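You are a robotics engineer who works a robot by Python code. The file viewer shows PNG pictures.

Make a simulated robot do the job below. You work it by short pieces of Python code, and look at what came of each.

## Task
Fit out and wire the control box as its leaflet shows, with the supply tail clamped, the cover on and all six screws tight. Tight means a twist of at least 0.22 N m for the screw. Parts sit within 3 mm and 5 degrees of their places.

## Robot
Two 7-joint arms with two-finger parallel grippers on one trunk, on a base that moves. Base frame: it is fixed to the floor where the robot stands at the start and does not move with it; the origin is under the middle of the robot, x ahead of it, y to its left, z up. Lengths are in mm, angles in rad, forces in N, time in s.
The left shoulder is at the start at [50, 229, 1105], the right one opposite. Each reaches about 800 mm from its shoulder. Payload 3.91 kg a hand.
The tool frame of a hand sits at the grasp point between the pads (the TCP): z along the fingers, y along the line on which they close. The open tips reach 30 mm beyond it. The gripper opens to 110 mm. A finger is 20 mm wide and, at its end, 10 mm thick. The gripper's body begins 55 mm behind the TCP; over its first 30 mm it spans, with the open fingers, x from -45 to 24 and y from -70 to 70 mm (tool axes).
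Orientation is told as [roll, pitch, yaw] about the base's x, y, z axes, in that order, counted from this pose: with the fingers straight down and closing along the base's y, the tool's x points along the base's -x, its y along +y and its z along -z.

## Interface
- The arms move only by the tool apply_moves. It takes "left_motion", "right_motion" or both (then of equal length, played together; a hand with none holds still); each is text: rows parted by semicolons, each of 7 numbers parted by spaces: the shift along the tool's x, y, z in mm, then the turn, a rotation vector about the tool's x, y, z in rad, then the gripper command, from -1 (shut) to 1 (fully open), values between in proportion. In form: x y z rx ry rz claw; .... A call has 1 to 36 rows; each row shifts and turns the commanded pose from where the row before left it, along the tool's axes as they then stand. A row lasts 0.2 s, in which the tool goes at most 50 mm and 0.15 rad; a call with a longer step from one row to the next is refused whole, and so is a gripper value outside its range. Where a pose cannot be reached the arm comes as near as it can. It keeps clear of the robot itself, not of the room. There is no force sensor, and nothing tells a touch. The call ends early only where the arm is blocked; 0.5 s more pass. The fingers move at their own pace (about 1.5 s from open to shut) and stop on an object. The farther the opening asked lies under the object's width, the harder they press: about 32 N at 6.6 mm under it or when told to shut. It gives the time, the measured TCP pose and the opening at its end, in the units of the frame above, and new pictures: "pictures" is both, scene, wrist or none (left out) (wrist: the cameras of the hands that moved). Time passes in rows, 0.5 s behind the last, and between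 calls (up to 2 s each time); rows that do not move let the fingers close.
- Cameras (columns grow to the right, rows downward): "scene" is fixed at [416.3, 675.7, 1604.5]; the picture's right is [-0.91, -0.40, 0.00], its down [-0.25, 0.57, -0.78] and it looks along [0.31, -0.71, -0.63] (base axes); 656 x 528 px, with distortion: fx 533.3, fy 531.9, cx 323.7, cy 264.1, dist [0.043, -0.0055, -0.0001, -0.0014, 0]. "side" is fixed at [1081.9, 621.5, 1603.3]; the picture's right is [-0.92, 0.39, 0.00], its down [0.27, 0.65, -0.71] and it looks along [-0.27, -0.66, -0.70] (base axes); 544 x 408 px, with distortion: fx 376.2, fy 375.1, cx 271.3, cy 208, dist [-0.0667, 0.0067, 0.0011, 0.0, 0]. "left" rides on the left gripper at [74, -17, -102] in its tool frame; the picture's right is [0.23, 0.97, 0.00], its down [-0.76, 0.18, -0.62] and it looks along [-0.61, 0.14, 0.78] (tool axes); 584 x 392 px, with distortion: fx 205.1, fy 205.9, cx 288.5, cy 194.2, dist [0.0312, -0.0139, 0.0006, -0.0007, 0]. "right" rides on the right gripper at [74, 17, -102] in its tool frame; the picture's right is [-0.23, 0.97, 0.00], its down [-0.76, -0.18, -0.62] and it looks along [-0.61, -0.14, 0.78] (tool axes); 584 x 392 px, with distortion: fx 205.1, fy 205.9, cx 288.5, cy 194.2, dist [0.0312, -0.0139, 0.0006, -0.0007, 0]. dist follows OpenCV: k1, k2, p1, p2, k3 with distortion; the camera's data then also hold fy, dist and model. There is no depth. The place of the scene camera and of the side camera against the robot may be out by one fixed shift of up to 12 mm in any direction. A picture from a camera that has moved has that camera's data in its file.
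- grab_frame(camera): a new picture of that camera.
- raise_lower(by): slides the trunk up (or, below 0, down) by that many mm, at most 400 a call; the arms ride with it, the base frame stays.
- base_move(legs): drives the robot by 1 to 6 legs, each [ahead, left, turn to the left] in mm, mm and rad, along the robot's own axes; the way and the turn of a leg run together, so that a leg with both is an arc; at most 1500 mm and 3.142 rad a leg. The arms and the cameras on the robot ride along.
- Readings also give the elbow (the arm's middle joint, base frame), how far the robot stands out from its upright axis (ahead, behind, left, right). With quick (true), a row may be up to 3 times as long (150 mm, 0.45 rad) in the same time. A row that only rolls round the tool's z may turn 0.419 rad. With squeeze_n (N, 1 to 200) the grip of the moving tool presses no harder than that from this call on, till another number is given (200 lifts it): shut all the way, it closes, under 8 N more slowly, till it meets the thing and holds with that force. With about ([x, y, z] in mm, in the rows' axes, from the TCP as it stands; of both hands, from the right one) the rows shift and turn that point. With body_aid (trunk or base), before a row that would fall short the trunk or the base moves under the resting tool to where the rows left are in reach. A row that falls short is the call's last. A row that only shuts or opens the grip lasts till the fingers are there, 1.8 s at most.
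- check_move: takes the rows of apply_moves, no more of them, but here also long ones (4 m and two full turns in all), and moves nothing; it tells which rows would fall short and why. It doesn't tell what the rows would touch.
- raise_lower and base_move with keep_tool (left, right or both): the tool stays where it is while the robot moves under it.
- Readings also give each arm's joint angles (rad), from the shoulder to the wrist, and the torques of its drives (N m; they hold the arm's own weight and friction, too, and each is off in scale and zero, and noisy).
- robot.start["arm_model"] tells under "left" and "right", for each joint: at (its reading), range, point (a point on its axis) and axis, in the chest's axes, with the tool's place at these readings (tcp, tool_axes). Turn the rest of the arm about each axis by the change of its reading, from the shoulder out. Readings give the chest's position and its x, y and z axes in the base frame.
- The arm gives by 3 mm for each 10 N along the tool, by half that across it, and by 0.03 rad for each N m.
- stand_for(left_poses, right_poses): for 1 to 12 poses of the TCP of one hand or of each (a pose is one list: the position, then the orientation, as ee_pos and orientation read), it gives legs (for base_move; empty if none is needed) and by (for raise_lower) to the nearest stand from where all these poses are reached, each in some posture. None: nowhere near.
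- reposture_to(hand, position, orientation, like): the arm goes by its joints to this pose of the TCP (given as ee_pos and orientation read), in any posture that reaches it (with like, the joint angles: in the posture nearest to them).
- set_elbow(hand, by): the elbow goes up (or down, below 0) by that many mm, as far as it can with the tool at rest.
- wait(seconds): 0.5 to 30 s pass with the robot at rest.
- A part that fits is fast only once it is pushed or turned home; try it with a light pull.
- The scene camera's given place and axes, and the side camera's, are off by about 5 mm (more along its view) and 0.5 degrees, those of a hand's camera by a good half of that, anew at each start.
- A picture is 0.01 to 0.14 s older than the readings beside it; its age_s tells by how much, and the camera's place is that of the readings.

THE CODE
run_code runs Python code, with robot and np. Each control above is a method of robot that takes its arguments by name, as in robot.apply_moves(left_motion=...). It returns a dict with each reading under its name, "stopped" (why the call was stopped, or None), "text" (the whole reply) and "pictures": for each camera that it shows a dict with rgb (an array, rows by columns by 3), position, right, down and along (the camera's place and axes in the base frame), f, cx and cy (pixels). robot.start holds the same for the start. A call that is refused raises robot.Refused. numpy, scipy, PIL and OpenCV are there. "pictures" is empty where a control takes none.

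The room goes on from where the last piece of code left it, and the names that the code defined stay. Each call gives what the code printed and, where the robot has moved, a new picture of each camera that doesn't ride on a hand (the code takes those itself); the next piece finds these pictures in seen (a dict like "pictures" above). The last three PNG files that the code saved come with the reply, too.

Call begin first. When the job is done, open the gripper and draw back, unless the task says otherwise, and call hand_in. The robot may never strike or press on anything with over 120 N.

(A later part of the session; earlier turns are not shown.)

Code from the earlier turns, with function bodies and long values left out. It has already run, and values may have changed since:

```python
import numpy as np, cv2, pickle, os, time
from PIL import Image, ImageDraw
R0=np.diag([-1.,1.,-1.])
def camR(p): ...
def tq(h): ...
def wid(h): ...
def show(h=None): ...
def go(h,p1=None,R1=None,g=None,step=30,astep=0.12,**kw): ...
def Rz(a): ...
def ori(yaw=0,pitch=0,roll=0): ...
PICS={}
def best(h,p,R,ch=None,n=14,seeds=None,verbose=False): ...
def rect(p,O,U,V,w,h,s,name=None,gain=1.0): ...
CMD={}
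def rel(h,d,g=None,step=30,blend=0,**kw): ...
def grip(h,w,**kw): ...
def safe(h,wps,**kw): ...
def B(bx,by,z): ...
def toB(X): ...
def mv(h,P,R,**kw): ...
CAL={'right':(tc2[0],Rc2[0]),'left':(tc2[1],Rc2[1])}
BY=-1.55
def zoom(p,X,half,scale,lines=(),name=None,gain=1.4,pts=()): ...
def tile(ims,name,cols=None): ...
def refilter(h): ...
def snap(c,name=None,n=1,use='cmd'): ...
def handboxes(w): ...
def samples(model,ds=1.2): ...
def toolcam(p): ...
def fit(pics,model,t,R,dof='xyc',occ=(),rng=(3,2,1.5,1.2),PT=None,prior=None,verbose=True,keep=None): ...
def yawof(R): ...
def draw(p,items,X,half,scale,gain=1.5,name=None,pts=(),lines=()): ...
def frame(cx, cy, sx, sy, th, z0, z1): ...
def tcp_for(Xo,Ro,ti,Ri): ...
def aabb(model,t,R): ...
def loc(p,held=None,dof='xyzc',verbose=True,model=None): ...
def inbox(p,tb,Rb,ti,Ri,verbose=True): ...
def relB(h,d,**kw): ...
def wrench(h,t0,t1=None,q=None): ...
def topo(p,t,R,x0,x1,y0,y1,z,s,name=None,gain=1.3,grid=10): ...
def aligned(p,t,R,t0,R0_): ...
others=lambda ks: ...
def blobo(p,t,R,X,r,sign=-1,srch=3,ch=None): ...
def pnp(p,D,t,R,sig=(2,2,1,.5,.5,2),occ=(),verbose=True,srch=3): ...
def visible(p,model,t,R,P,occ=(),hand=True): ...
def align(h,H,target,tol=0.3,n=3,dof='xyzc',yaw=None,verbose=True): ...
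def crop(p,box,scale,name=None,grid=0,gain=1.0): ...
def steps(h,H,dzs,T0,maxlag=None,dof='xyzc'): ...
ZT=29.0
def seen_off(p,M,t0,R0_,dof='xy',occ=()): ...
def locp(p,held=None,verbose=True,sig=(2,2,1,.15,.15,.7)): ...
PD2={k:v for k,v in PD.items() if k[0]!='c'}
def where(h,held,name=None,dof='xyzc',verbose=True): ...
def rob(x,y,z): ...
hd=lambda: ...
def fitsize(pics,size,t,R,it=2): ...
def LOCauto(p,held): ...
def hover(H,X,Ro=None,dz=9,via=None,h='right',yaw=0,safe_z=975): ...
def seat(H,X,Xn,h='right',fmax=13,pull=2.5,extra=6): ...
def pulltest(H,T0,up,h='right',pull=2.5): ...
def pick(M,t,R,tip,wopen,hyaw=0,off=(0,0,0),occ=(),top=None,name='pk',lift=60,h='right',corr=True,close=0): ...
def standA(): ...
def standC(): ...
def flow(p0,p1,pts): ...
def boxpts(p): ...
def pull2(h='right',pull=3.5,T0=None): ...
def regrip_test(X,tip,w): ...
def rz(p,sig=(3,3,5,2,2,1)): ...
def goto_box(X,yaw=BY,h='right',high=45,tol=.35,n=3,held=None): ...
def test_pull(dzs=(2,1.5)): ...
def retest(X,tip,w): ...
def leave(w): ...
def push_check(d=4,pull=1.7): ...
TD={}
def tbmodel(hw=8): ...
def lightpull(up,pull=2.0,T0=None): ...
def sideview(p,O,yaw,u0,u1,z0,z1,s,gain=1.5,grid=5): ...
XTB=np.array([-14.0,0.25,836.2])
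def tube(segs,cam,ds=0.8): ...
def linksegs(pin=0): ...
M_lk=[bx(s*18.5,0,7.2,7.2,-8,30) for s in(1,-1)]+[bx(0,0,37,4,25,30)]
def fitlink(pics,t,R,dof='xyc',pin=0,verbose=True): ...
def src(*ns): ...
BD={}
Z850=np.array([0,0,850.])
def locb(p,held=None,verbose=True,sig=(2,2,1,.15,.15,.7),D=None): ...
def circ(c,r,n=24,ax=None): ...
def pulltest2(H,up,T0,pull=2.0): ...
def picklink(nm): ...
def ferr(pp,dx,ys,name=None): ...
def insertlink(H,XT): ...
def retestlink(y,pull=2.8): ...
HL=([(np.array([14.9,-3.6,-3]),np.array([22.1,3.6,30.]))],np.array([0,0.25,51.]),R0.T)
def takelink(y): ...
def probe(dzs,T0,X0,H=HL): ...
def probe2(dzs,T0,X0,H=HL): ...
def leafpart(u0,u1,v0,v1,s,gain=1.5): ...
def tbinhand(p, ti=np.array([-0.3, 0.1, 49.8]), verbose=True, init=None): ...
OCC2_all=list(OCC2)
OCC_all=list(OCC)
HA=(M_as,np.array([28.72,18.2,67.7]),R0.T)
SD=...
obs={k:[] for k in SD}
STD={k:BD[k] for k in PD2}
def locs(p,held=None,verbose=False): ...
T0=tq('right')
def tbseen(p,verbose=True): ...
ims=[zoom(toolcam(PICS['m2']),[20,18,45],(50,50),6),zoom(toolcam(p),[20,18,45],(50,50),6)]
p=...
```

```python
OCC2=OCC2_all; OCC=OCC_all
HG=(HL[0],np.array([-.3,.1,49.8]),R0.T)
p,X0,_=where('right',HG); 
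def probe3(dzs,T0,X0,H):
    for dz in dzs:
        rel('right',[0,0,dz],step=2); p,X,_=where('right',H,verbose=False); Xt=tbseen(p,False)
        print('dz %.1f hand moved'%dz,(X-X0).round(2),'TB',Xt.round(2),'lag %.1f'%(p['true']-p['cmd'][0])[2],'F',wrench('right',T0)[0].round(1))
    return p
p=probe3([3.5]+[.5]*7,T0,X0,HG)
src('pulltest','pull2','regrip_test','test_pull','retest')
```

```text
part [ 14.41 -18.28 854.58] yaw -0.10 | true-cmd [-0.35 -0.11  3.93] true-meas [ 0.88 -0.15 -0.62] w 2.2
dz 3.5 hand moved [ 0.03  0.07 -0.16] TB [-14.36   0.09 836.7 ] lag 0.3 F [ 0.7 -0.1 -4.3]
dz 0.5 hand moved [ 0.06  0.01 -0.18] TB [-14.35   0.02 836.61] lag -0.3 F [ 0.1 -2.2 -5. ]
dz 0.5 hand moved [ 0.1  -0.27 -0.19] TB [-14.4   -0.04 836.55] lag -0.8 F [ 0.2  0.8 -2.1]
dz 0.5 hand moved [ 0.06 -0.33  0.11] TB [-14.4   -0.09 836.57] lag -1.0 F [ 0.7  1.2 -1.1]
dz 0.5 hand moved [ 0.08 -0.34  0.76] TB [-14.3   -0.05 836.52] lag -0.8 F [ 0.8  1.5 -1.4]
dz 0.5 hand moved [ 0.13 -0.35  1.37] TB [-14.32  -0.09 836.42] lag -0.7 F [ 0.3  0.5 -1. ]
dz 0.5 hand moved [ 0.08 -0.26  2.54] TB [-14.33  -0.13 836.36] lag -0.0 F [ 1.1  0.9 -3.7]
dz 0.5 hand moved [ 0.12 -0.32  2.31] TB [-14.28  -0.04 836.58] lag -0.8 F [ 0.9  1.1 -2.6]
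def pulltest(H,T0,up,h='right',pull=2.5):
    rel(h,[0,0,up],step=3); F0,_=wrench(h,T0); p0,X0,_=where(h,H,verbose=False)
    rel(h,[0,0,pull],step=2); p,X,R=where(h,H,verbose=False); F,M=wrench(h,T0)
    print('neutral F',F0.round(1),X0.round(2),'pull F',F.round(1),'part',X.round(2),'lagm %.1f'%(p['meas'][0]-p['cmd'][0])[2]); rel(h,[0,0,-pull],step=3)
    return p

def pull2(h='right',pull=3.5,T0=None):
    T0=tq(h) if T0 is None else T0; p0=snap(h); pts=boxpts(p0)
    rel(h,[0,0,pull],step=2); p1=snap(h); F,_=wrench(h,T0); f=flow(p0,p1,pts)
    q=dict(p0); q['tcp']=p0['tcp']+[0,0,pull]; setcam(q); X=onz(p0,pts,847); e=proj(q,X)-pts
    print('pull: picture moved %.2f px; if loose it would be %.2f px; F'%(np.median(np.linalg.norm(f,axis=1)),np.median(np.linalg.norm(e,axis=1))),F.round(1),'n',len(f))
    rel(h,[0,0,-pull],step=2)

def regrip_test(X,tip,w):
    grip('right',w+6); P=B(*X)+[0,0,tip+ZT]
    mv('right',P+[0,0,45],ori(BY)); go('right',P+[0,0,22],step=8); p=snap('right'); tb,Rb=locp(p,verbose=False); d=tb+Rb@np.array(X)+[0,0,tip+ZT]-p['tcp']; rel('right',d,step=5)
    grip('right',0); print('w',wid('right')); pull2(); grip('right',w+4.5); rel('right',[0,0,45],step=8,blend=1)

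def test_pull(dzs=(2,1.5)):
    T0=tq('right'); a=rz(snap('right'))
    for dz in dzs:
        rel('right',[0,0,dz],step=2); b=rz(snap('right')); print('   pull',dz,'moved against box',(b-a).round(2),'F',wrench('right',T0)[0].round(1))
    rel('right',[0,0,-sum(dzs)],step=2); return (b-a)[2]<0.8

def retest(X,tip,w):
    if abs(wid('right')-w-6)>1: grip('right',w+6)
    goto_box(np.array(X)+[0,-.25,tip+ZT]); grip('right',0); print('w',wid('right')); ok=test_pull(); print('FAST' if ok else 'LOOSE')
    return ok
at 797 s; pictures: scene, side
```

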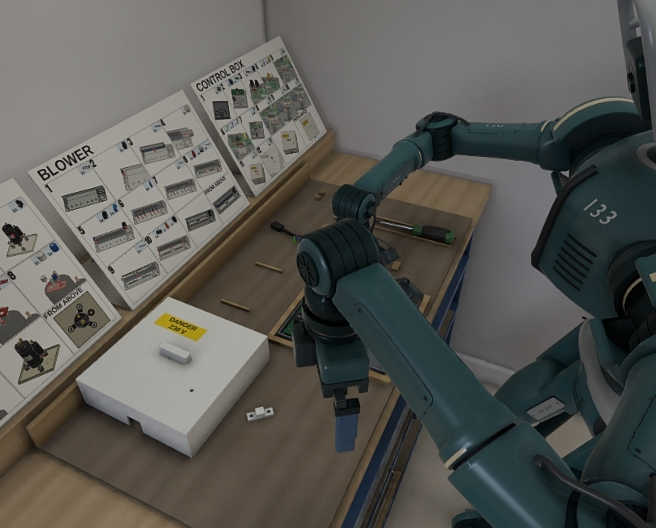

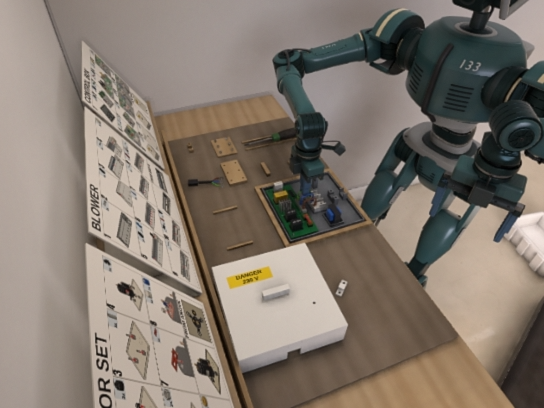

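```python
p=probe3([-6.5,3.2],T0,X0,HG)
grip('right',7); rel('right',[0,0,45],step=8,blend=1)
grip('right',66)
HT=([],np.array([-8,0.25,ZT+19.5]),R0.T)
P,R=tcp_for(B(*XTB),Rz(BY),HT[1],HT[2]); print(toB(P))
go('right',P+[0,0,45],R,step=10); p,X,_=where('right',HT); locs(p,None,True)
L=[]
for s in(1,-1):
    for z in(0,):
        c=[(-32,s*33.2,855.7),(-12,s*33.2,855.7),(-12,s*43.2,855.7),(-32,s*43.2,855.7),(-32,s*33.2,855.7)]
        L.append((np.array([B(*a) for a in c]),(255,0,0)))
zoom(p,B(-14,0,855),(110,70),4,lines=L,name='a.png')
```

```text
dz -6.5 hand moved [ 0.74  0.54 -0.16] TB [-14.22   0.05 836.76] lag 3.3 F [  1.    3.2 -13.4]
dz 3.2 hand moved [ 0.84  0.25 -0.14] TB [-14.18  -0.04 836.81] lag 0.1 F [ 1.5 -0.9 -3.1]
[-22.    0.  884.7]
part [-14.81  -0.85 880.45] yaw 0.02 | true-cmd [-0.72 -1.06 -0.72] true-meas [ 1.39 -0.68 -0.04] w 65.6
pnp 5 marks, shift [ 0.25  0.96  0.57 -0.01  0.01 -0.01] max res 0.15 []
at 803 s; pictures: scene, side, a.png
```

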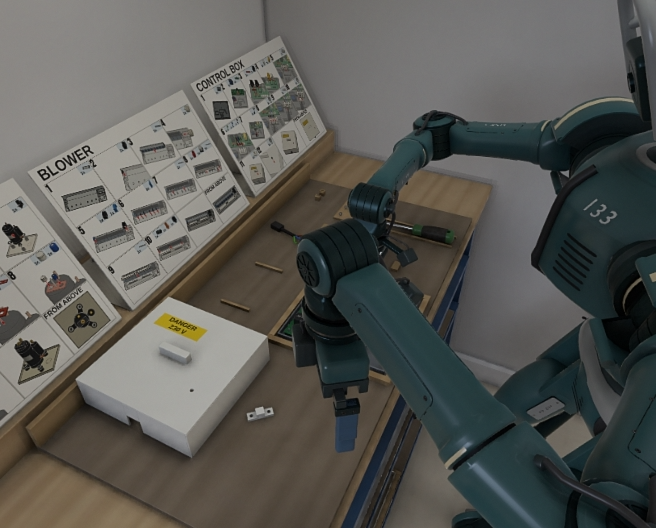

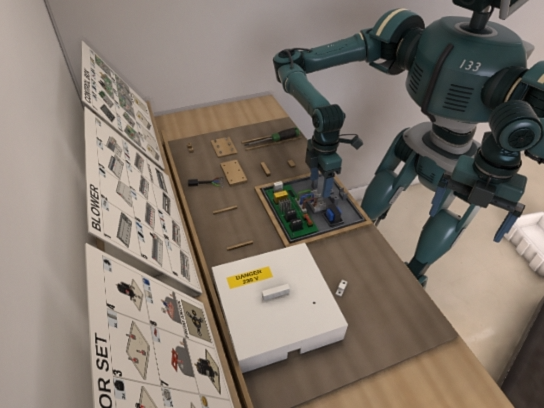

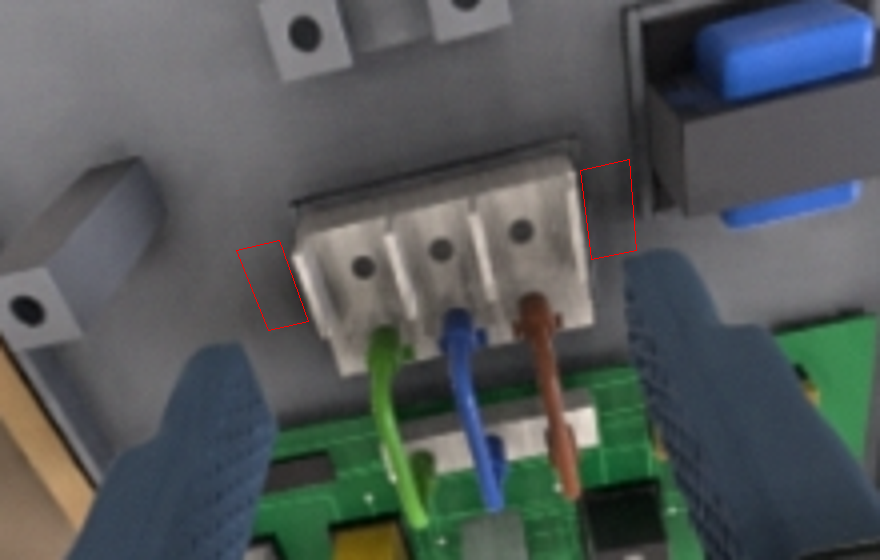

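```python
XTB2=np.array([-14.2,0.1,836.2])
relB('right',XTB2+[0,0,14]-X,step=6); align('right',HT,XTB2+[0,0,14],n=1); rel('right',[0,0,-14],step=4); p,X,_=align('right',HT,XTB2,n=1)
grip('right',0); T0=tq('right'); p,X0,_=where('right',HT)
def fineprobe(T0,X0,H,n=8,lim=-2.2,mv_=1.4,step=.5):
    for i in range(n):
        o=probe2([step],T0,X0,H)
        if o[-1][2]<lim or o[-1][1]>mv_: break
    return o[-1]
o=fineprobe(T0,X0,HT)
o=probe2([o[2]-o[1]-3,-2,-2],T0,X0,HT); o=probe2([o[-1][2]-.3],T0,X0,HT)
o=fineprobe(T0,X0,HT)
```

```text
part [-13.41   0.92 850.58] yaw -0.05 | true-cmd [ 0.11 -0.28 -0.34] true-meas [ 0.45  0.03 -0.12] w 65.6
part [-14.13   0.75 850.46] yaw -0.02 | true-cmd [ 0.21  0.38 -0.08] true-meas [ 0.54  1.1  -0.03] w 65.6
part [-14.13   0.46 836.85] yaw 0.10 | true-cmd [0.17 0.09 0.31] true-meas [ 0.71  0.01 -0.24] w 65.6
part [-14.44   0.2  835.92] yaw 0.03 | true-cmd [-0.08  0.2   0.03] true-meas [-0.42  0.06 -0.27] w 65.6
part [-14.42   0.27 835.45] yaw 0.01 | true-cmd [-0.08  0.28 -0.44] true-meas [-0.33  0.03 -0.65] w 58.9
0.5: 0.34 -0.6 1.8
0.5: 1.28 -0.2 1.6
0.5: 1.72 -0.2 0.5
-4.9: -0.24 2.8 -8.8 | -2.0: 0.03 5.0 -14.4 | -2.0: 0.03 7.0 -19.4
6.7: -0.04 0.2 0.8
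0.5: -0.03 -0.3 3.6
0.5: 0.04 -0.7 2.1
0.5: 0.07 -1.2 2.1
0.5: 0.09 -1.6 6.0
0.5: 0.13 -2.1 5.6
0.5: 0.16 -2.6 8.7
at 814 s; pictures: scene, side
```

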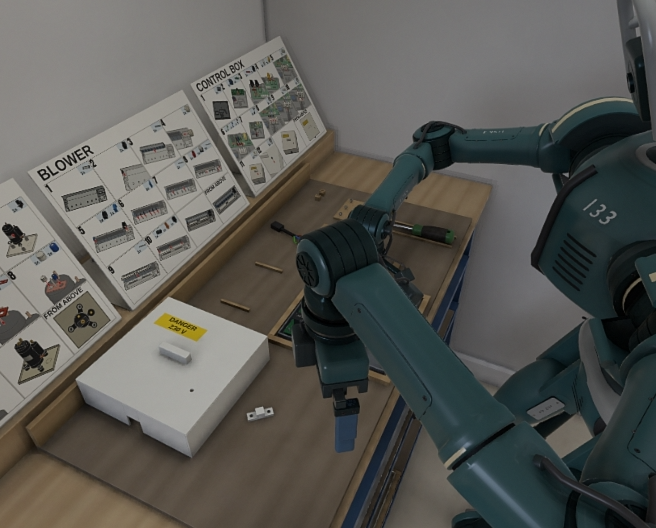

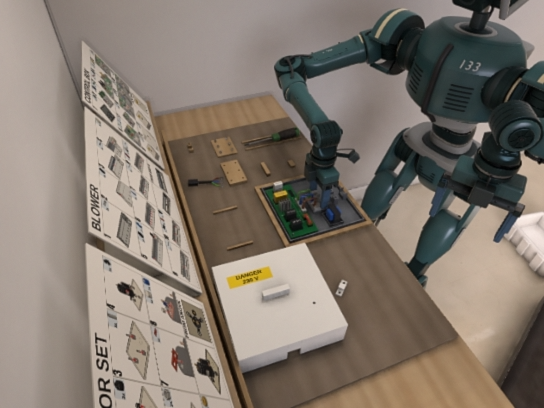

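```python
o=probe2([o[2]-5,5],T0,X0,HT)
grip('right',65); rel('right',[0,0,48],step=8,blend=1)
def takelink(y):
    XT=np.array([14.45,y,854.4]); H=HL
    if abs(wid('right')-7)>1: grip('right',7)
    P,R=tcp_for(B(*XT),Rz(BY),H[1],H[2]); mv('right',P+[0,0,30],R); go('right',P+[0,0,12],step=6)
    align('right',H,XT+[0,0,12],verbose=False,n=1); rel('right',[0,0,-12],step=3); align('right',H,XT,verbose=False,n=3); p,X,_=where('right',H)
    grip('right',0); T0=tq('right'); p,X0,_=where('right',H); return T0,X0
LOC=lambda p,held=None: locb(p,held,False,D={**BD,**STD})
T0,X0=takelink(-17.75)
o=probe2([-3,-2,-2],T0,X0); o=probe2([o[-1][2]-.3],T0,X0)
o=fineprobe(T0,X0,HL,lim=-1.55,mv_=1.0,step=.4)
```

```text
-7.6: 0.05 4.9 -10.0 | 5.0: 0.01 -0.1 1.1
part [ 14.72 -17.58 855.07] yaw -0.02 | true-cmd [-0.24  0.7  -0.22] true-meas [ 0.33  0.88 -0.53] w 6.4
part [ 14.92 -17.8  854.94] yaw -0.02 | true-cmd [-0.04  0.48 -0.35] true-meas [ 0.54  0.86 -0.66] w 2.6
-3.0: 0.00 2.6 -9.1 | -2.0: -0.04 4.6 -10.8 | -2.0: -0.04 6.6 -16.3
6.3: -0.15 0.2 0.8
0.4: -0.07 -0.1 -0.8
0.4: 0.42 -0.0 1.6
0.4: 0.71 -0.2 1.0
0.4: 1.34 0.1 1.4
at 828 s; pictures: scene, side
```

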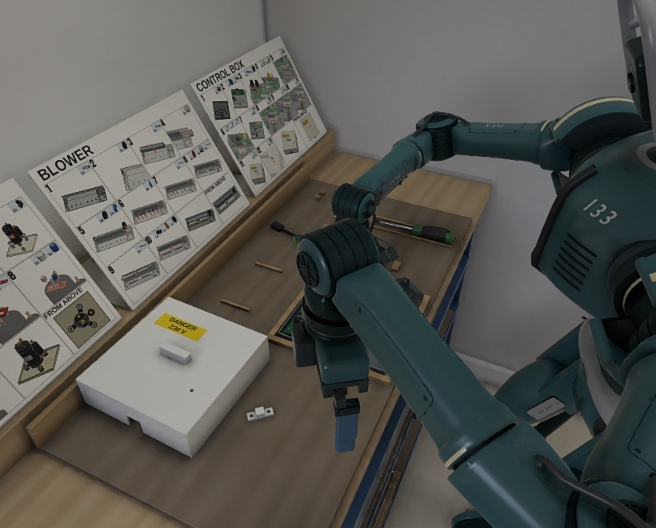

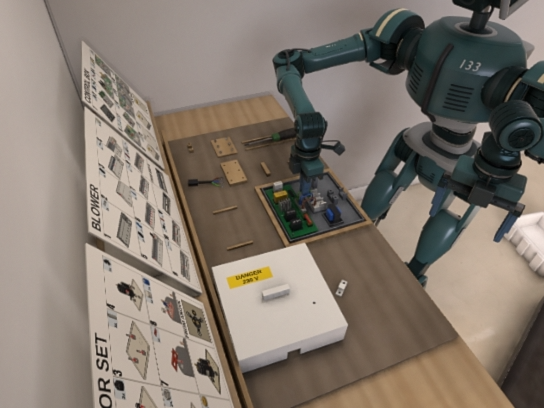

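```python
o=probe2([o[2]-o[1]-2.5,2.3],T0,X0)
grip('right',7); rel('right',[0,0,16],step=4); grip('right',0)
HP=([],np.array([0,.25,ZT+29.9]),R0.T)   # closed tips on the bar's top
def tippress(X,H,fz,dz0=5):
    p,Xn,_=align('right',H,np.array(X)+[0,0,dz0],n=2,verbose=False); print('over',Xn.round(2)); T0=tq('right'); X0=np.array(X)
    o=probe2([-dz0-1],T0,X0,H)
    while o[-1][2]<fz*.33 and o[-1][1]>-4: o=probe2([-min(3,fz*.33-o[-1][2]+.3)],T0,X0,H)
    p=snap('right'); rel('right',[0,0,o[-1][2]+dz0],step=4); return p
p=tippress([14.45,-17.75,854.4],HP,38)
im=zoom(p,B(5,-17,870),(50,50),7,name='a.png')
rel('right',[0,0,15],step=5)
T0,X0=takelink(-17.75)
o=fineprobe(T0,X0,HL,lim=-1.7,mv_=1.0,step=.4)
```

```text
-3.8: -0.18 2.3 -5.8 | 2.3: 0.04 0.2 -1.0
over [ 14.67 -17.94 859.67]
-6.0: 0.52 2.6 -5.2
-3.0: 0.31 5.4 -13.6
-3.0: 0.20 8.3 -17.4
-3.0: -0.30 10.8 -28.1
-2.0: -0.40 12.7 -29.4
part [ 14.72 -17.59 854.1 ] yaw -0.17 | true-cmd [0.03 0.55 0.15] true-meas [0.64 0.04 0.8 ] w 8.0
part [ 14.3  -17.98 854.02] yaw -0.18 | true-cmd [-0.4   0.18  0.07] true-meas [ 0.2  -0.23  0.82] w 2.8
0.4: 0.02 -0.3 0.1
0.4: 0.02 -0.7 1.1
0.4: 0.15 -1.0 1.0
0.4: 0.22 -1.3 1.0
0.4: 1.55 -0.4 1.4
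at 844 s; pictures: scene, side, a.png
```

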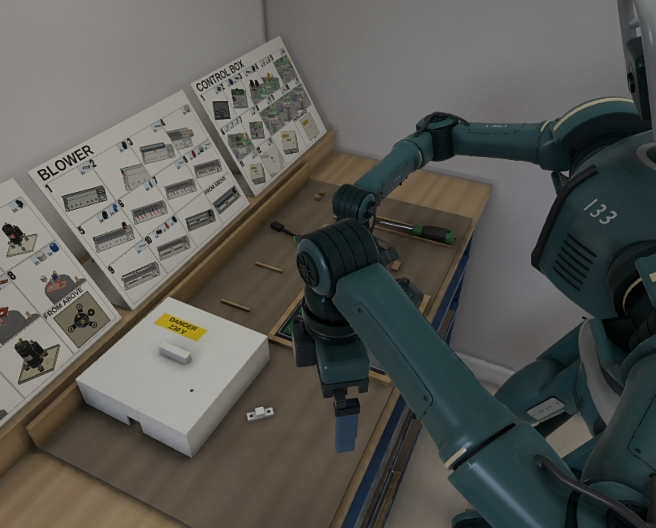

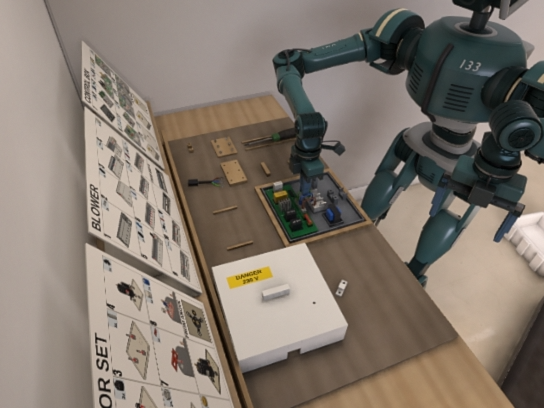

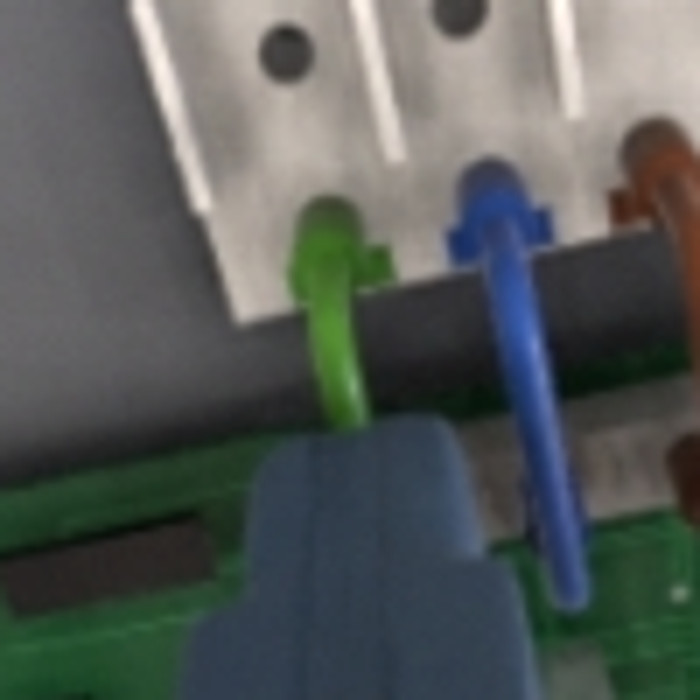

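```python
p=probe3([2,3,4,4],T0,X0,HL)
Xt=tbseen(p)
if Xt[2]<837.5:
    rel('right',[0,0,20],step=5,blend=1)
    c=CMD['right'][0].copy(); q=snap('right','m3')
    r=mv('right',c,ori(-181.55)); show('right')
    H=([(np.array([14.9,-3.6,-3]),np.array([22.1,3.6,30.])),(np.array([-22.1,-3.6,-3]),np.array([-14.9,3.6,30.])),M_lk[2]],np.array([-.15,.3,50.6]),R0.T@Rz(180))
    p=snap('right'); locb(p,H,D={**BD,**STD}); p,X,Rn=where('right',H)
    tile([zoom(p,B(33,-17.7,860),(70,50),6),ferr(q,-.15,(.3,.3,.3)),ferr(p,-.15,(.3,.3,.3))],'a.png',cols=3)
```

```text
dz 2.0 hand moved [-0.29  0.25  3.04] TB [-14.44   0.12 838.99] lag -0.9 F [-0.3 -1.4  1.3]
dz 3.0 hand moved [-0.55  0.65  5.01] TB [-14.79   0.18 840.45] lag -1.9 F [ 0.1 -1.   2. ]
dz 4.0 hand moved [-0.94  1.16  8.6 ] TB [-15.26   0.18 843.16] lag -2.3 F [ 0.3 -1.2  1.1]
no marks
dz 4.0 hand moved [ 0.14  1.06 14.95] TB [-14.     0.25 836.2 ] lag 0.0 F [-0.4 -1.6  1.2]
no marks
   TB by its holes [-14.     0.25 836.2 ] in hand [28.53 17.25 83.76]
right [695.8, -73.0, 940.2] [-0.003, -0.006, 3.115] w 2.8 q [1.2, 0.54, -1.26, 1.73, -1.86, 1.72, 1.38] elb [612.8, -360.0, 1089.2]
pnp 9 marks, shift [-0.47 -1.26 -0.53  0.09  0.   -0.25] max res 0.23 []
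part [ 15.43 -17.6  889.93] yaw 0.25 | true-cmd [0.91 1.15 0.61] true-meas [-0.72  2.03  0.32] w 2.8
at 854 s; pictures: scene, side
```

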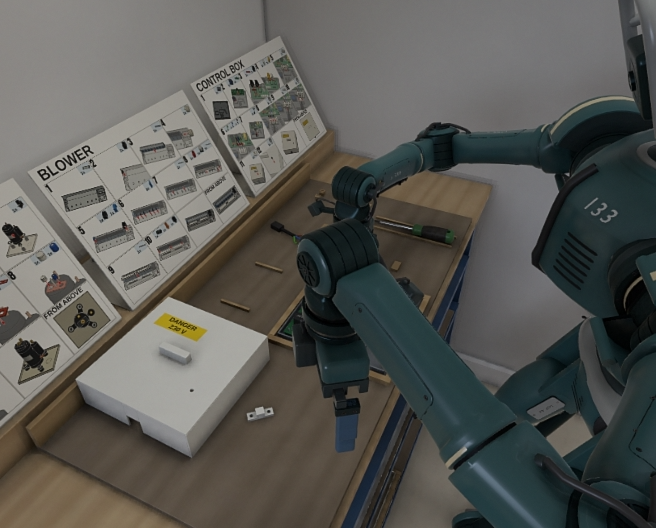

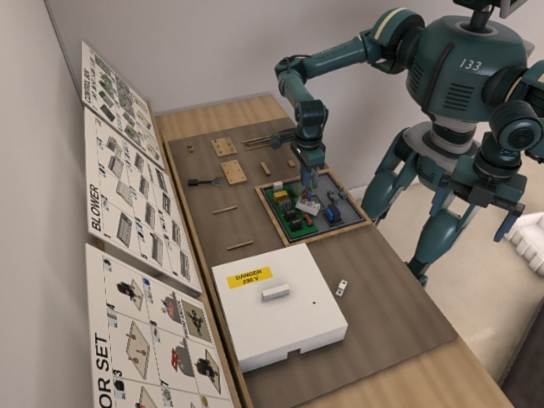

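```python
p=snap('right','m4')
Image.fromarray(np.clip(p['rgb']*1.3,0,255).astype(np.uint8)).resize((584*3,392*3),Image.BICUBIC).save('a1.png')
sdp=seen['side']; zoom(sdp,B(0,10,860),(45,35),14,name='a2.png')
q=PICS['m3']; zoom(q,q['tcp']-[0,0,55],(110,90),4,name='a3.png')
```

```text
at 854 s; pictures: a1.png, a2.png, a3.png
```

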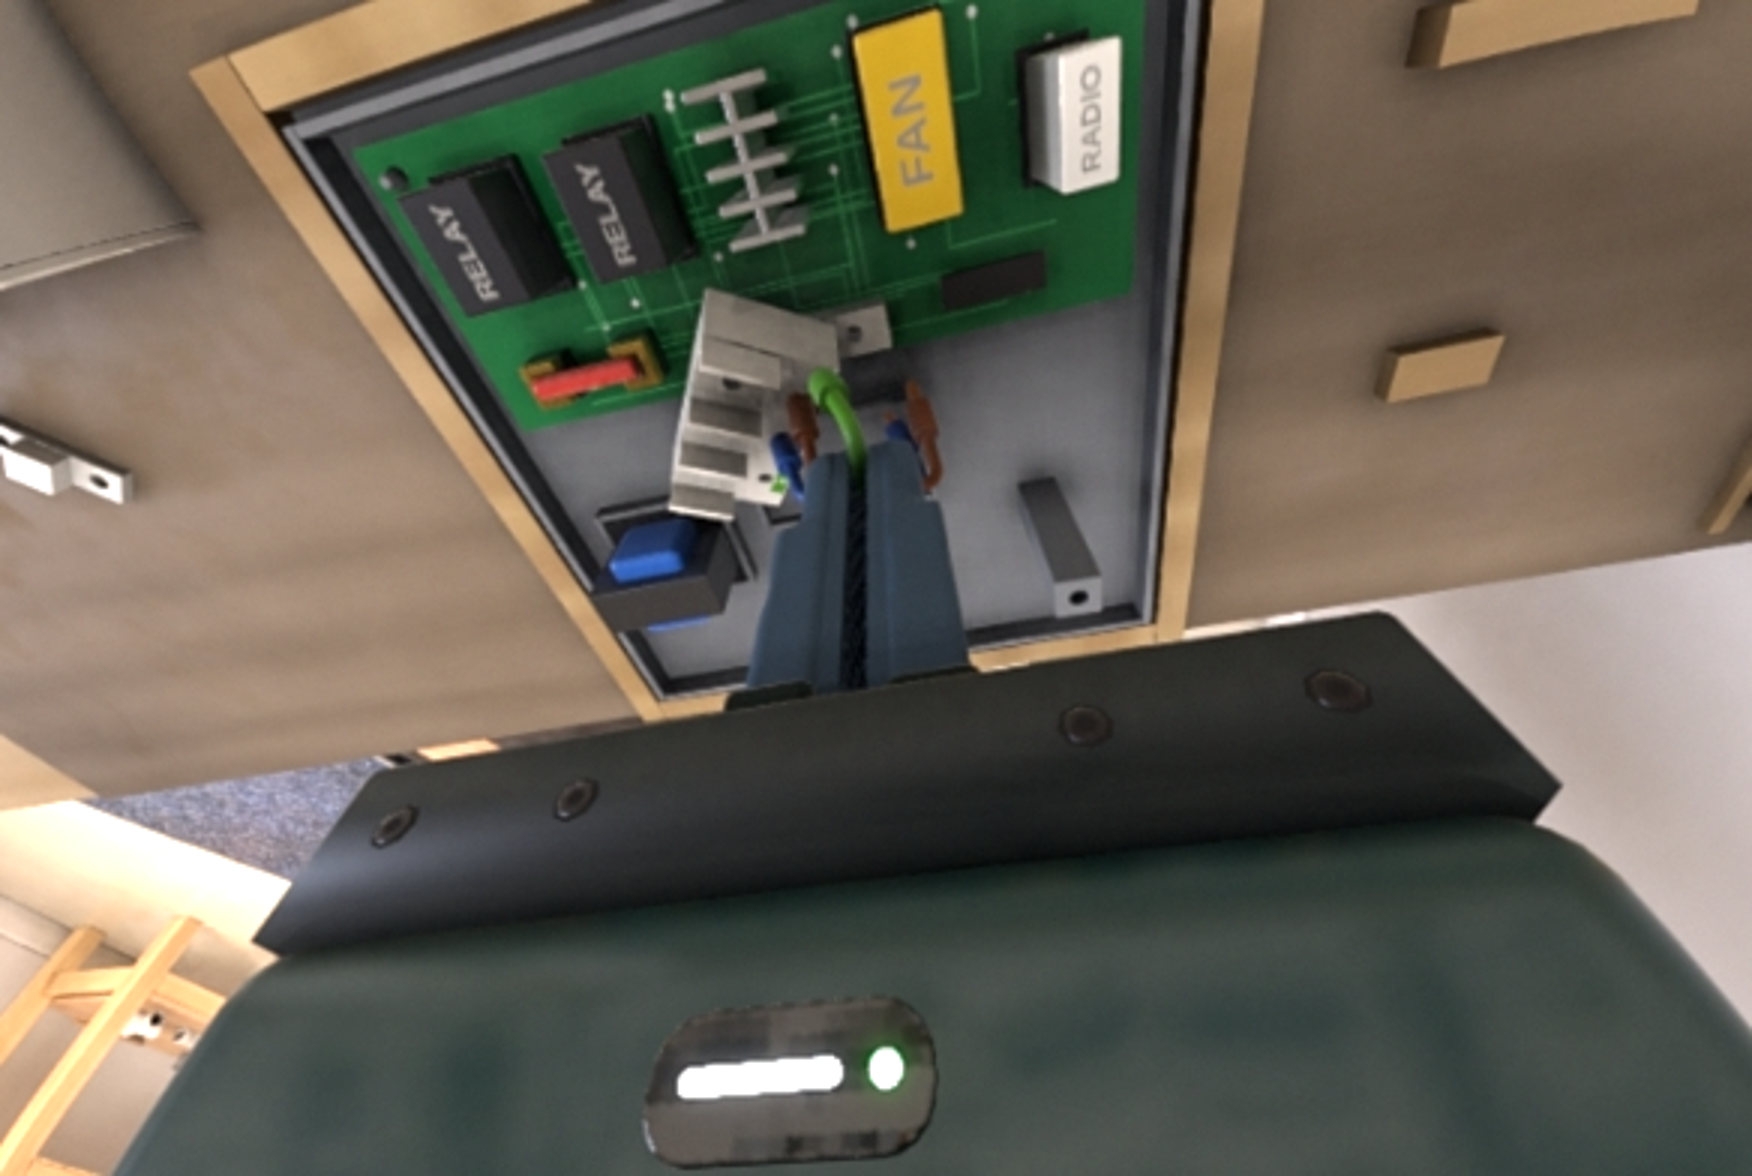

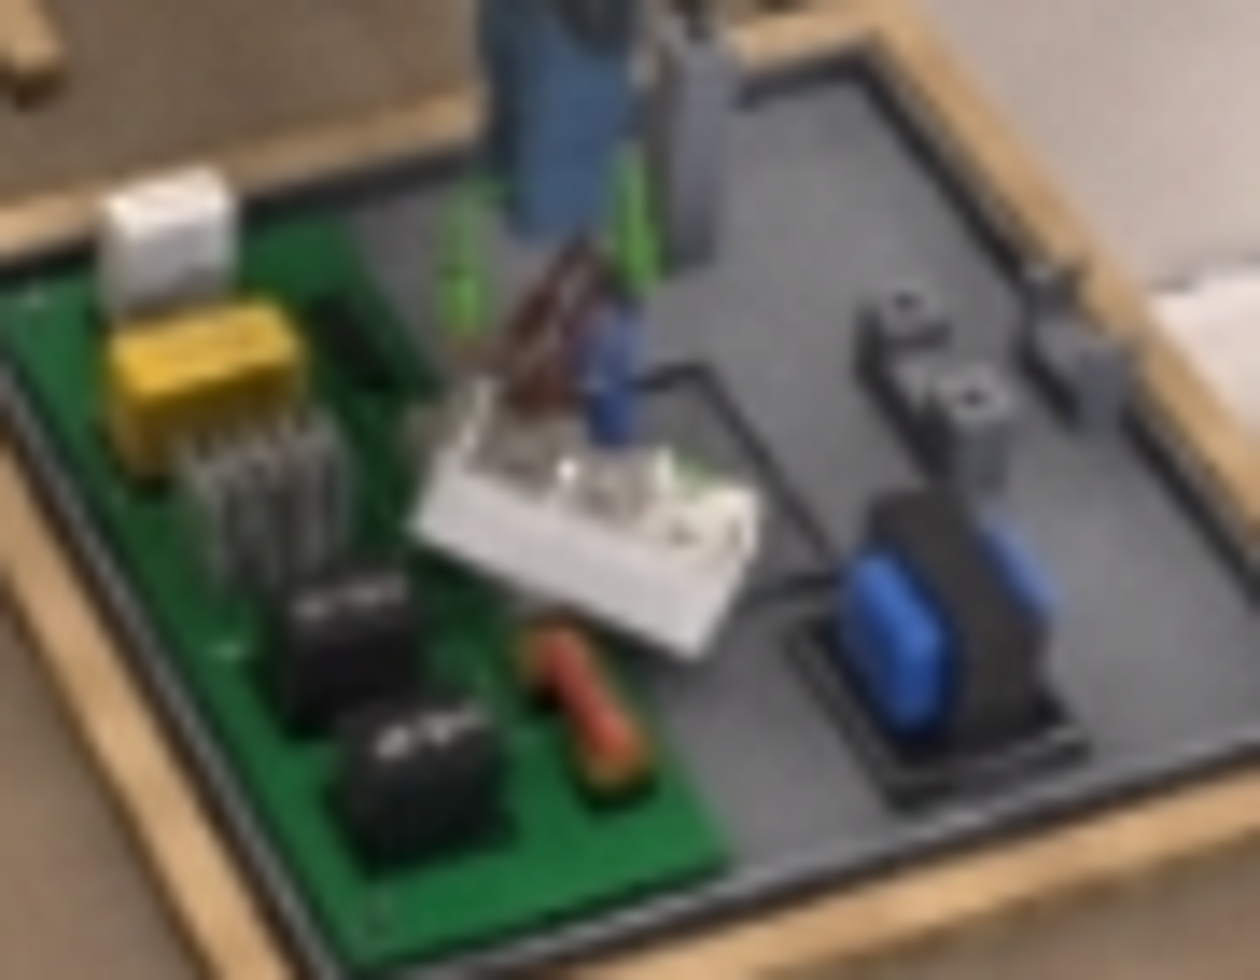

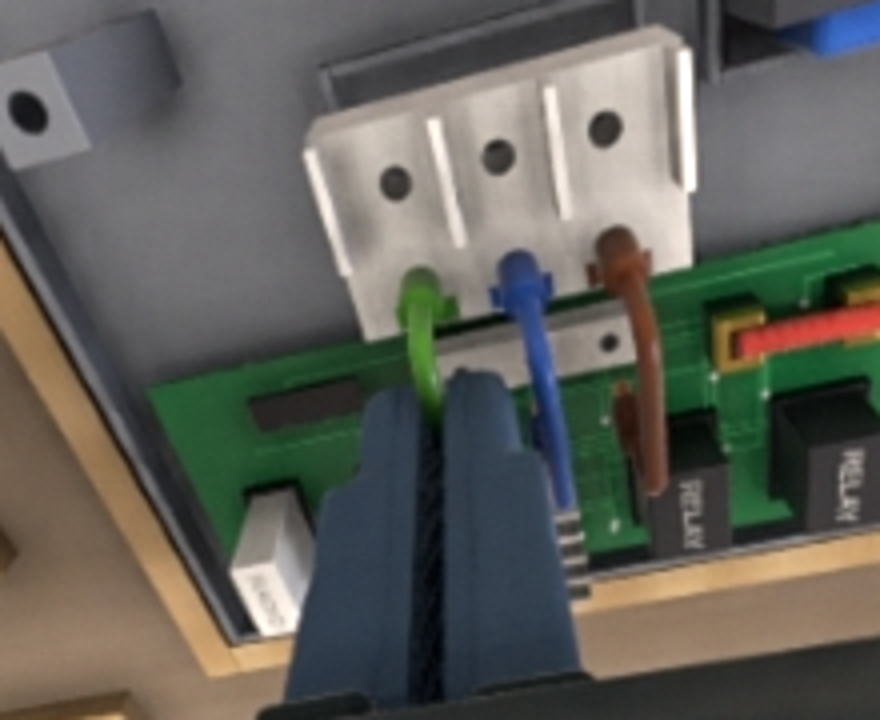

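```python
rel('right',[0,0,14],step=3); p=snap('right','m5')
rel('right',[0,0,22],step=4,blend=1); q=snap('right','m6')
tile([zoom(pp,B(10,10,870),(80,60),5) for pp in (p,q)]+[ferr(PICS['m4'],0,(.3,.3,.3)),ferr(q,0,(.3,.3,.3))],'a.png',cols=2)
```

```text
at 857 s; pictures: scene, side, a.png
```

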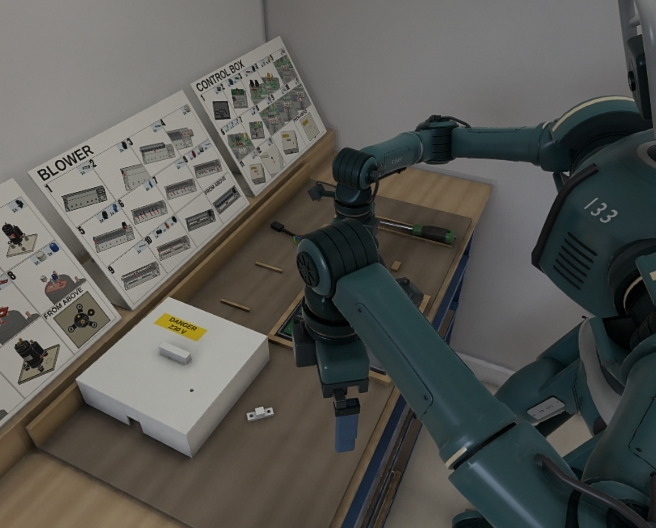

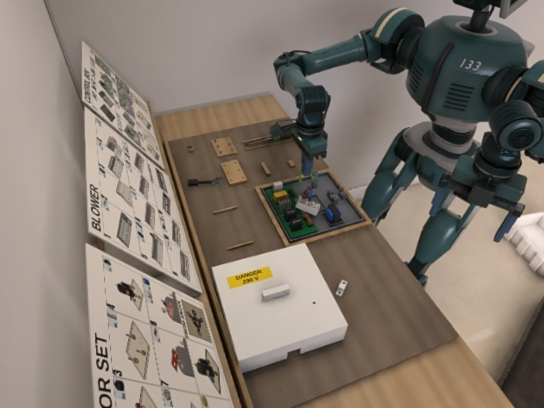

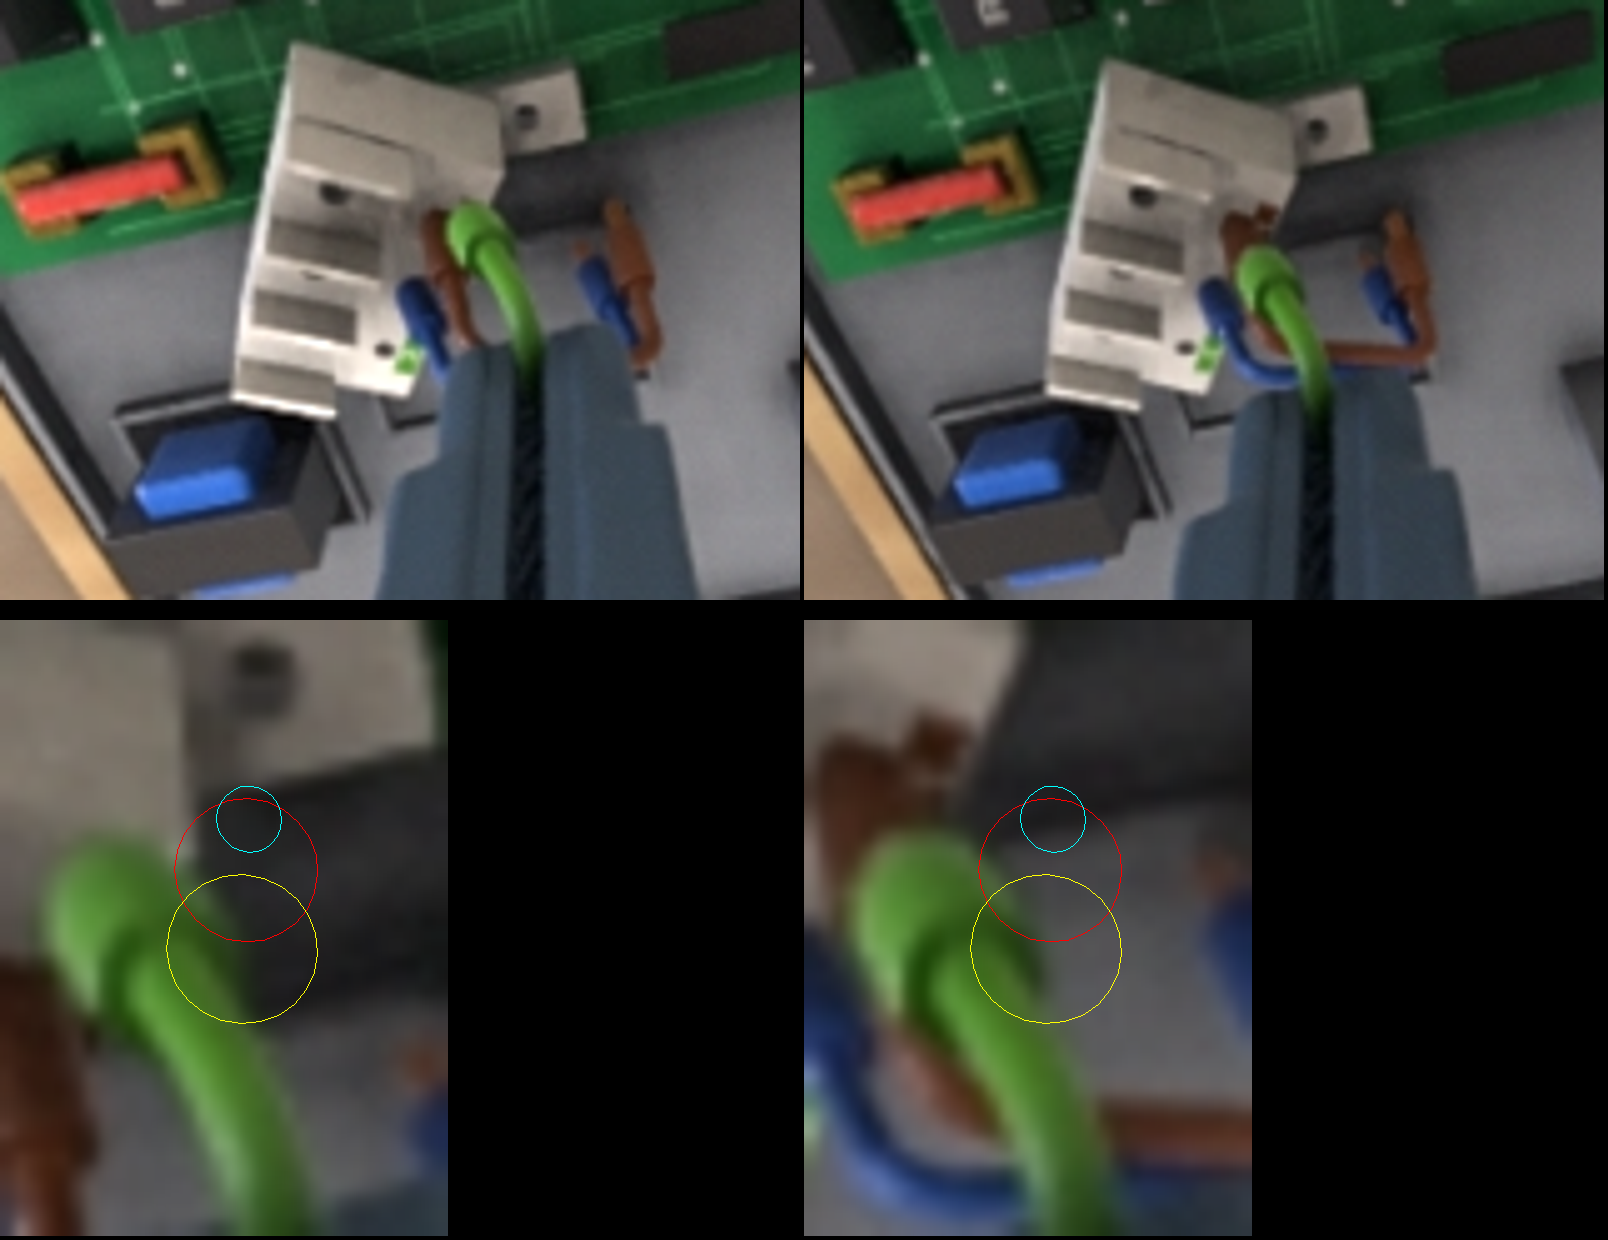

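```python
print(CAL if not isinstance(CAL,dict) else {k:(np.round(v[0],2) if hasattr(v,'__len__') else v) for k,v in CAL.items()})
def Rfrom(z,x):
    z=np.array(z,float); z/=np.linalg.norm(z); x=np.array(x,float); x-=z*(x@z); x/=np.linalg.norm(x); return np.c_[x,np.cross(z,x),z]
def campose(h,Q,R,loc):
    """TCP for which point Q lies at tool coordinates loc"""
    return np.array(Q,float)-R@np.array(loc,float)
show('left'); print(CMD['left'])
Q=np.array([690,40,985.])
for az in (-20,-40,-60):
    for el in (0,20,40):
        d=np.array([np.cos(np.radians(az))*np.cos(np.radians(el)),np.sin(np.radians(az))*np.cos(np.radians(el)),-np.sin(np.radians(el))])
        for up in (1,-1):
            Rl_=Rfrom(d,[0,0,up]); Pl=campose('left',Q,Rl_,[30,0,75])
            b=best('left',Pl,Rl_)
            print(az,el,up,Pl.round(),None if b is None else [np.round(x,2) for x in b])
```

```text
{'right': array([  70.96,   16.57, -101.1 ]), 'left': array([  72.76,  -17.33, -104.57])}
left [563.5, 320.2, 1108.5] [0.004, 0.001, 0.594] w 110.0 q [1.76, 1.09, -1.44, 1.87, -1.39, 1.83, -1.98] elb [315.6, 458.6, 1216.4]
[array([ 563.5,  320.2, 1108. ]), array([[-0.8292662 , -0.55884023, -0.00389392],
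       [-0.55885022,  0.8292657 ,  0.00219937],
       [ 0.002     ,  0.00399998, -0.99999   ]])]
-20 0 1 [620.  66. 955.] [array([-0.32, -0.04, -0.28,  2.17, -2.36,  0.47, -0.86]), np.float64(0.0), np.float64(0.35), array([148.51, 128.58, 885.47])]
-20 0 -1 [ 620.   66. 1015.] [array([ 0.17,  0.6 , -0.81,  2.32, -0.42, -0.59,  0.9 ]), np.float64(0.0), np.float64(0.19), array([239.07, 335.6 , 927.77])]
-20 20 1 [614.  68. 982.] [array([-0.11,  0.05, -0.39,  2.37, -2.86,  1.04, -0.17]), np.float64(30.11), np.float64(0.0), array([202.72, 166.99, 875.54])]
-20 20 -1 [ 633.   61. 1039.] [array([ 0.73,  0.68, -1.07,  2.39,  0.13, -1.11,  0.91]), np.float64(0.0), np.float64(0.13), array([ 349.19,  380.44, 1004.49])]
-20 40 1 [ 618.   66. 1010.] [array([ 1.13,  0.72, -1.34,  2.36, -2.59,  1.27,  1.04]), np.float64(0.0), np.float64(0.16), array([ 394.37,  399.7 , 1083.63])]
-20 40 -1 [ 654.   53. 1056.] [array([ 1.61,  0.65, -1.64,  2.24, -2.38,  1.11, -1.92]), np.float64(0.0), np.float64(0.28), array([ 432.04,  390.65, 1194.91])]
-40 0 1 [633.  88. 955.] [array([ 0.2 ,  0.74, -0.75,  2.03, -1.4 ,  0.1 , -1.07]), np.float64(0.03), np.float64(0.48), array([233.76, 372.36, 956.15])]
-40 0 -1 [ 633.   88. 1015.] [array([ 0.47,  0.9 , -0.94,  2.17, -0.09, -0.12,  0.98]), np.float64(0.04), np.float64(0.34), array([ 266.05,  414.08, 1007.9 ])]
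-40 20 1 [628.  92. 982.] [array([ 0.22,  0.63, -0.51,  2.22, -2.26,  0.78, -0.15]), np.float64(0.0), np.float64(0.29), array([250.36, 349.94, 939.05])]
-40 20 -1 [ 644.   79. 1039.] [array([ 1.04,  0.95, -1.29,  2.25, -2.53,  0.51, -2.47]), np.float64(0.0), np.float64(0.27), array([ 332.06,  437.61, 1091.51])]
-40 40 1 [ 631.   89. 1010.] [array([ 0.99,  0.85, -1.11,  2.23, -2.17,  0.96,  0.38]), np.float64(0.0), np.float64(0.28), array([ 348.78,  422.96, 1073.12])]
-40 40 -1 [ 661.   65. 1056.] [array([ 1.59,  0.79, -1.62,  2.14, -2.04,  0.76, -2.52]), np.float64(0.0), np.float64(0.38), array([ 398.47,  417.94, 1190.09])]
-60 0 1 [652. 105. 955.] [array([ 0.23,  0.52, -0.42,  1.75, -1.14,  0.83, -1.36]), np.float64(0.04), np.float64(0.76), array([263.72, 325.45, 924.18])]
-60 0 -1 [ 652.  105. 1015.] [array([ 0.59,  0.86, -0.88,  1.88, -0.65,  0.5 ,  1.64]), np.float64(0.04), np.float64(0.63), array([ 293.26,  412.91, 1015.49])]
-60 20 1 [650. 110. 982.] [array([ 0.53,  0.79, -0.7 ,  1.93, -1.44,  0.76, -0.79]), np.float64(0.04), np.float64(0.58), array([296.04, 398.79, 997.55])]
-60 20 -1 [ 660.   92. 1039.] [array([ 1.33,  0.96, -1.55,  1.98, -0.98,  0.35,  2.29]), np.float64(0.01), np.float64(0.54), array([ 346.41,  443.73, 1140.29])]
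-60 40 1 [ 652.  106. 1010.] [array([ 1.1 ,  0.88, -1.17,  1.98, -1.57,  0.87, -0.34]), np.float64(0.0), np.float64(0.54), array([ 354.24,  428.86, 1095.46])]
-60 40 -1 [ 671.   73. 1056.] [array([ 1.38,  0.79, -1.36,  1.93, -1.5 ,  0.83,  2.92]), np.float64(0.0), np.float64(0.08), array([ 394.31,  417.79, 1146.15])]
at 857 s; pictures: none, as the robot has not moved
```

```python
Q=np.array([700,-10,1040.])
AZ=-60; dL=np.array([np.cos(np.radians(AZ)),np.sin(np.radians(AZ)),0]); RLs=Rfrom(dL,[0,0,1])
c=CMD['right'][0]; go('right',[c[0],c[1],1075],step=20)
mv('right',Q+[0,0,38],ori(-150)); show('right')
Pl=campose('left',Q,RLs,[50,0,25]); print(Pl)
r=mv('left',[563.5,320,1108],ori(120)); show('left')
r=safe('left',[(Pl-dL*120+[0,0,60],RLs),(Pl-dL*70,RLs)]); show('left')
pl=snap('left','L1'); Image.fromarray(np.clip(pl['rgb']*1.3,0,255).astype(np.uint8)).resize((584*2,392*2),Image.BICUBIC).save('a.png')
```

```text
right [700.4, -9.6, 1078.5] [0.004, -0.003, -2.616] w 2.8 q [1.64, 0.35, -1.4, 1.52, -1.52, 1.78, 0.9] elb [636.5, -294.9, 1207.2]
[687.5         11.65063509 990.        ]
left [563.3, 319.7, 1109.2] [0.0, -0.001, 2.095] w 110.0 q [1.8, 1.09, -1.48, 1.87, -1.38, 1.82, -0.48] elb [308.7, 458.9, 1222.3]
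left [651.2, 72.4, 989.6] [-0.634, 1.567, 1.458] w 110.0 q [0.69, 0.83, -1.09, 1.87, -0.47, 0.38, -1.71] elb [312.8, 408.9, 1018.7]
at 867 s; pictures: scene, side, a.png
```

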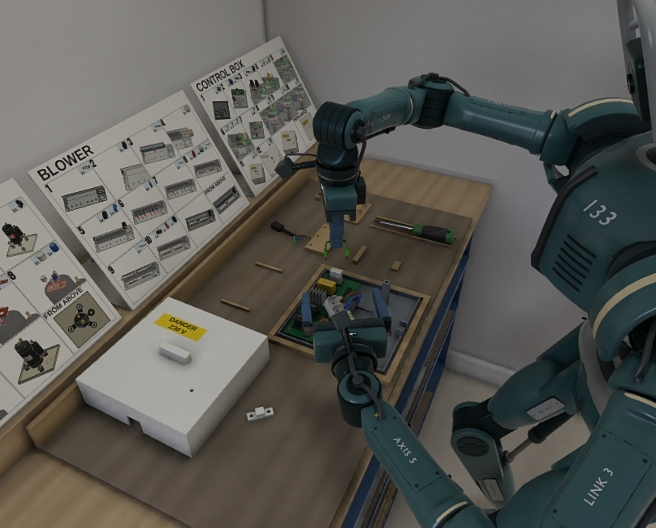

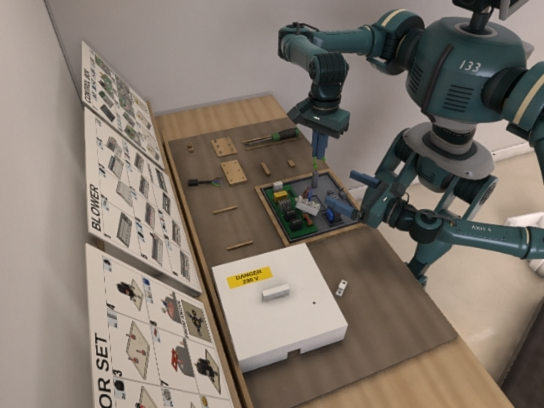

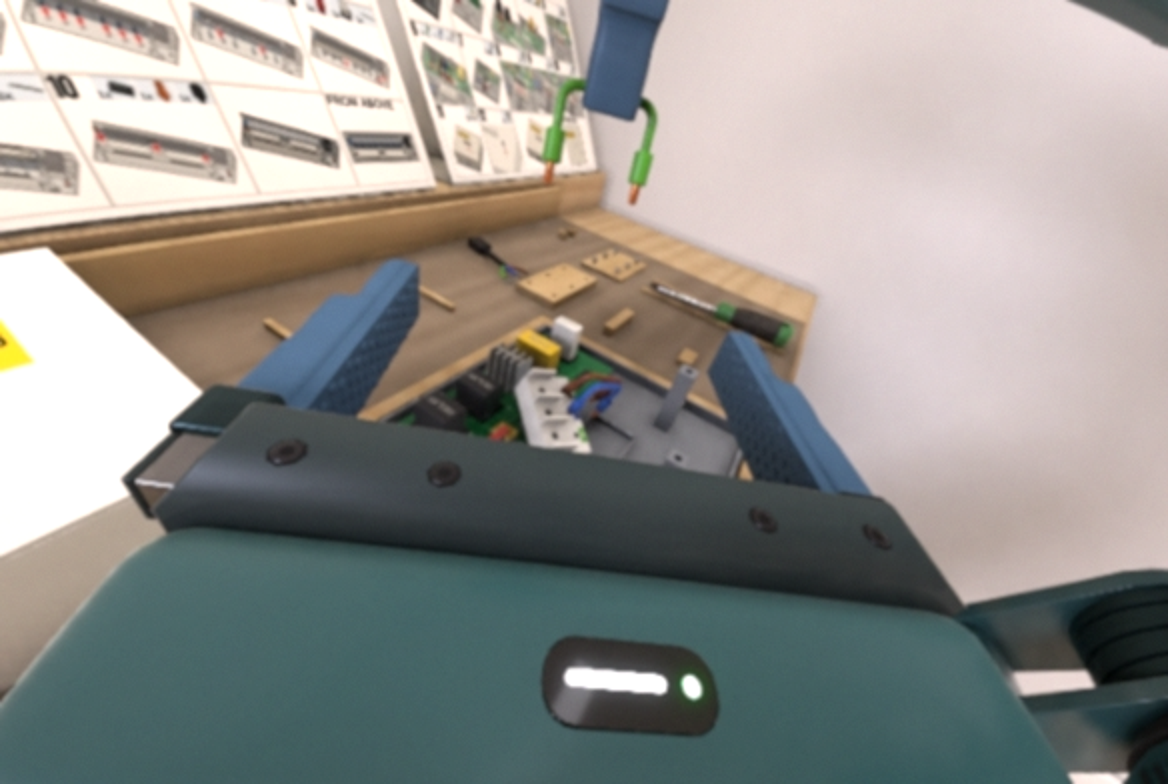

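```python
go('left',Pl+[0,0,8],RLs,step=15)
pl=snap('left','L2'); pr=snap('right','L2r')
def inframe(p,t,R):
    q=dict(p); q['position']=R.T@(p['position']-t); M=R.T@camR(p); q['right'],q['down'],q['along']=M.T; return q
def toolside(pl,pr,y=0,x0=-35,x1=35,z0=5,z1=70,s=12,gain=1.3):
    q=inframe(pl,pr['tcp'],pr['Rt']); im=Image.fromarray(rect(q,[x0,y,z0],[1,0,0],[0,0,1],x1-x0,z1-z0,s,None,gain)); d=ImageDraw.Draw(im)
    for x in range(int(np.ceil(x0/5))*5,int(x1)+1,5): d.line([(x-x0)*s,0,(x-x0)*s,10],fill=(255,0,0)); d.text(((x-x0)*s-6,12),str(x),fill=(255,0,0))
    for z in range(int(np.ceil(z0/5))*5,int(z1)+1,5): d.line([0,(z-z0)*s,10,(z-z0)*s],fill=(255,0,0)); d.text((12,(z-z0)*s-5),str(z),fill=(255,0,0))
    return im
ql=inframe(pl,pr['tcp'],pr['Rt']); print(ql['position'])
toolside(pl,pr,y=-4).save('a.png')
```

```text
[  17.77422335 -128.94758748    7.41076146]
at 868 s; pictures: scene, side, a.png
```

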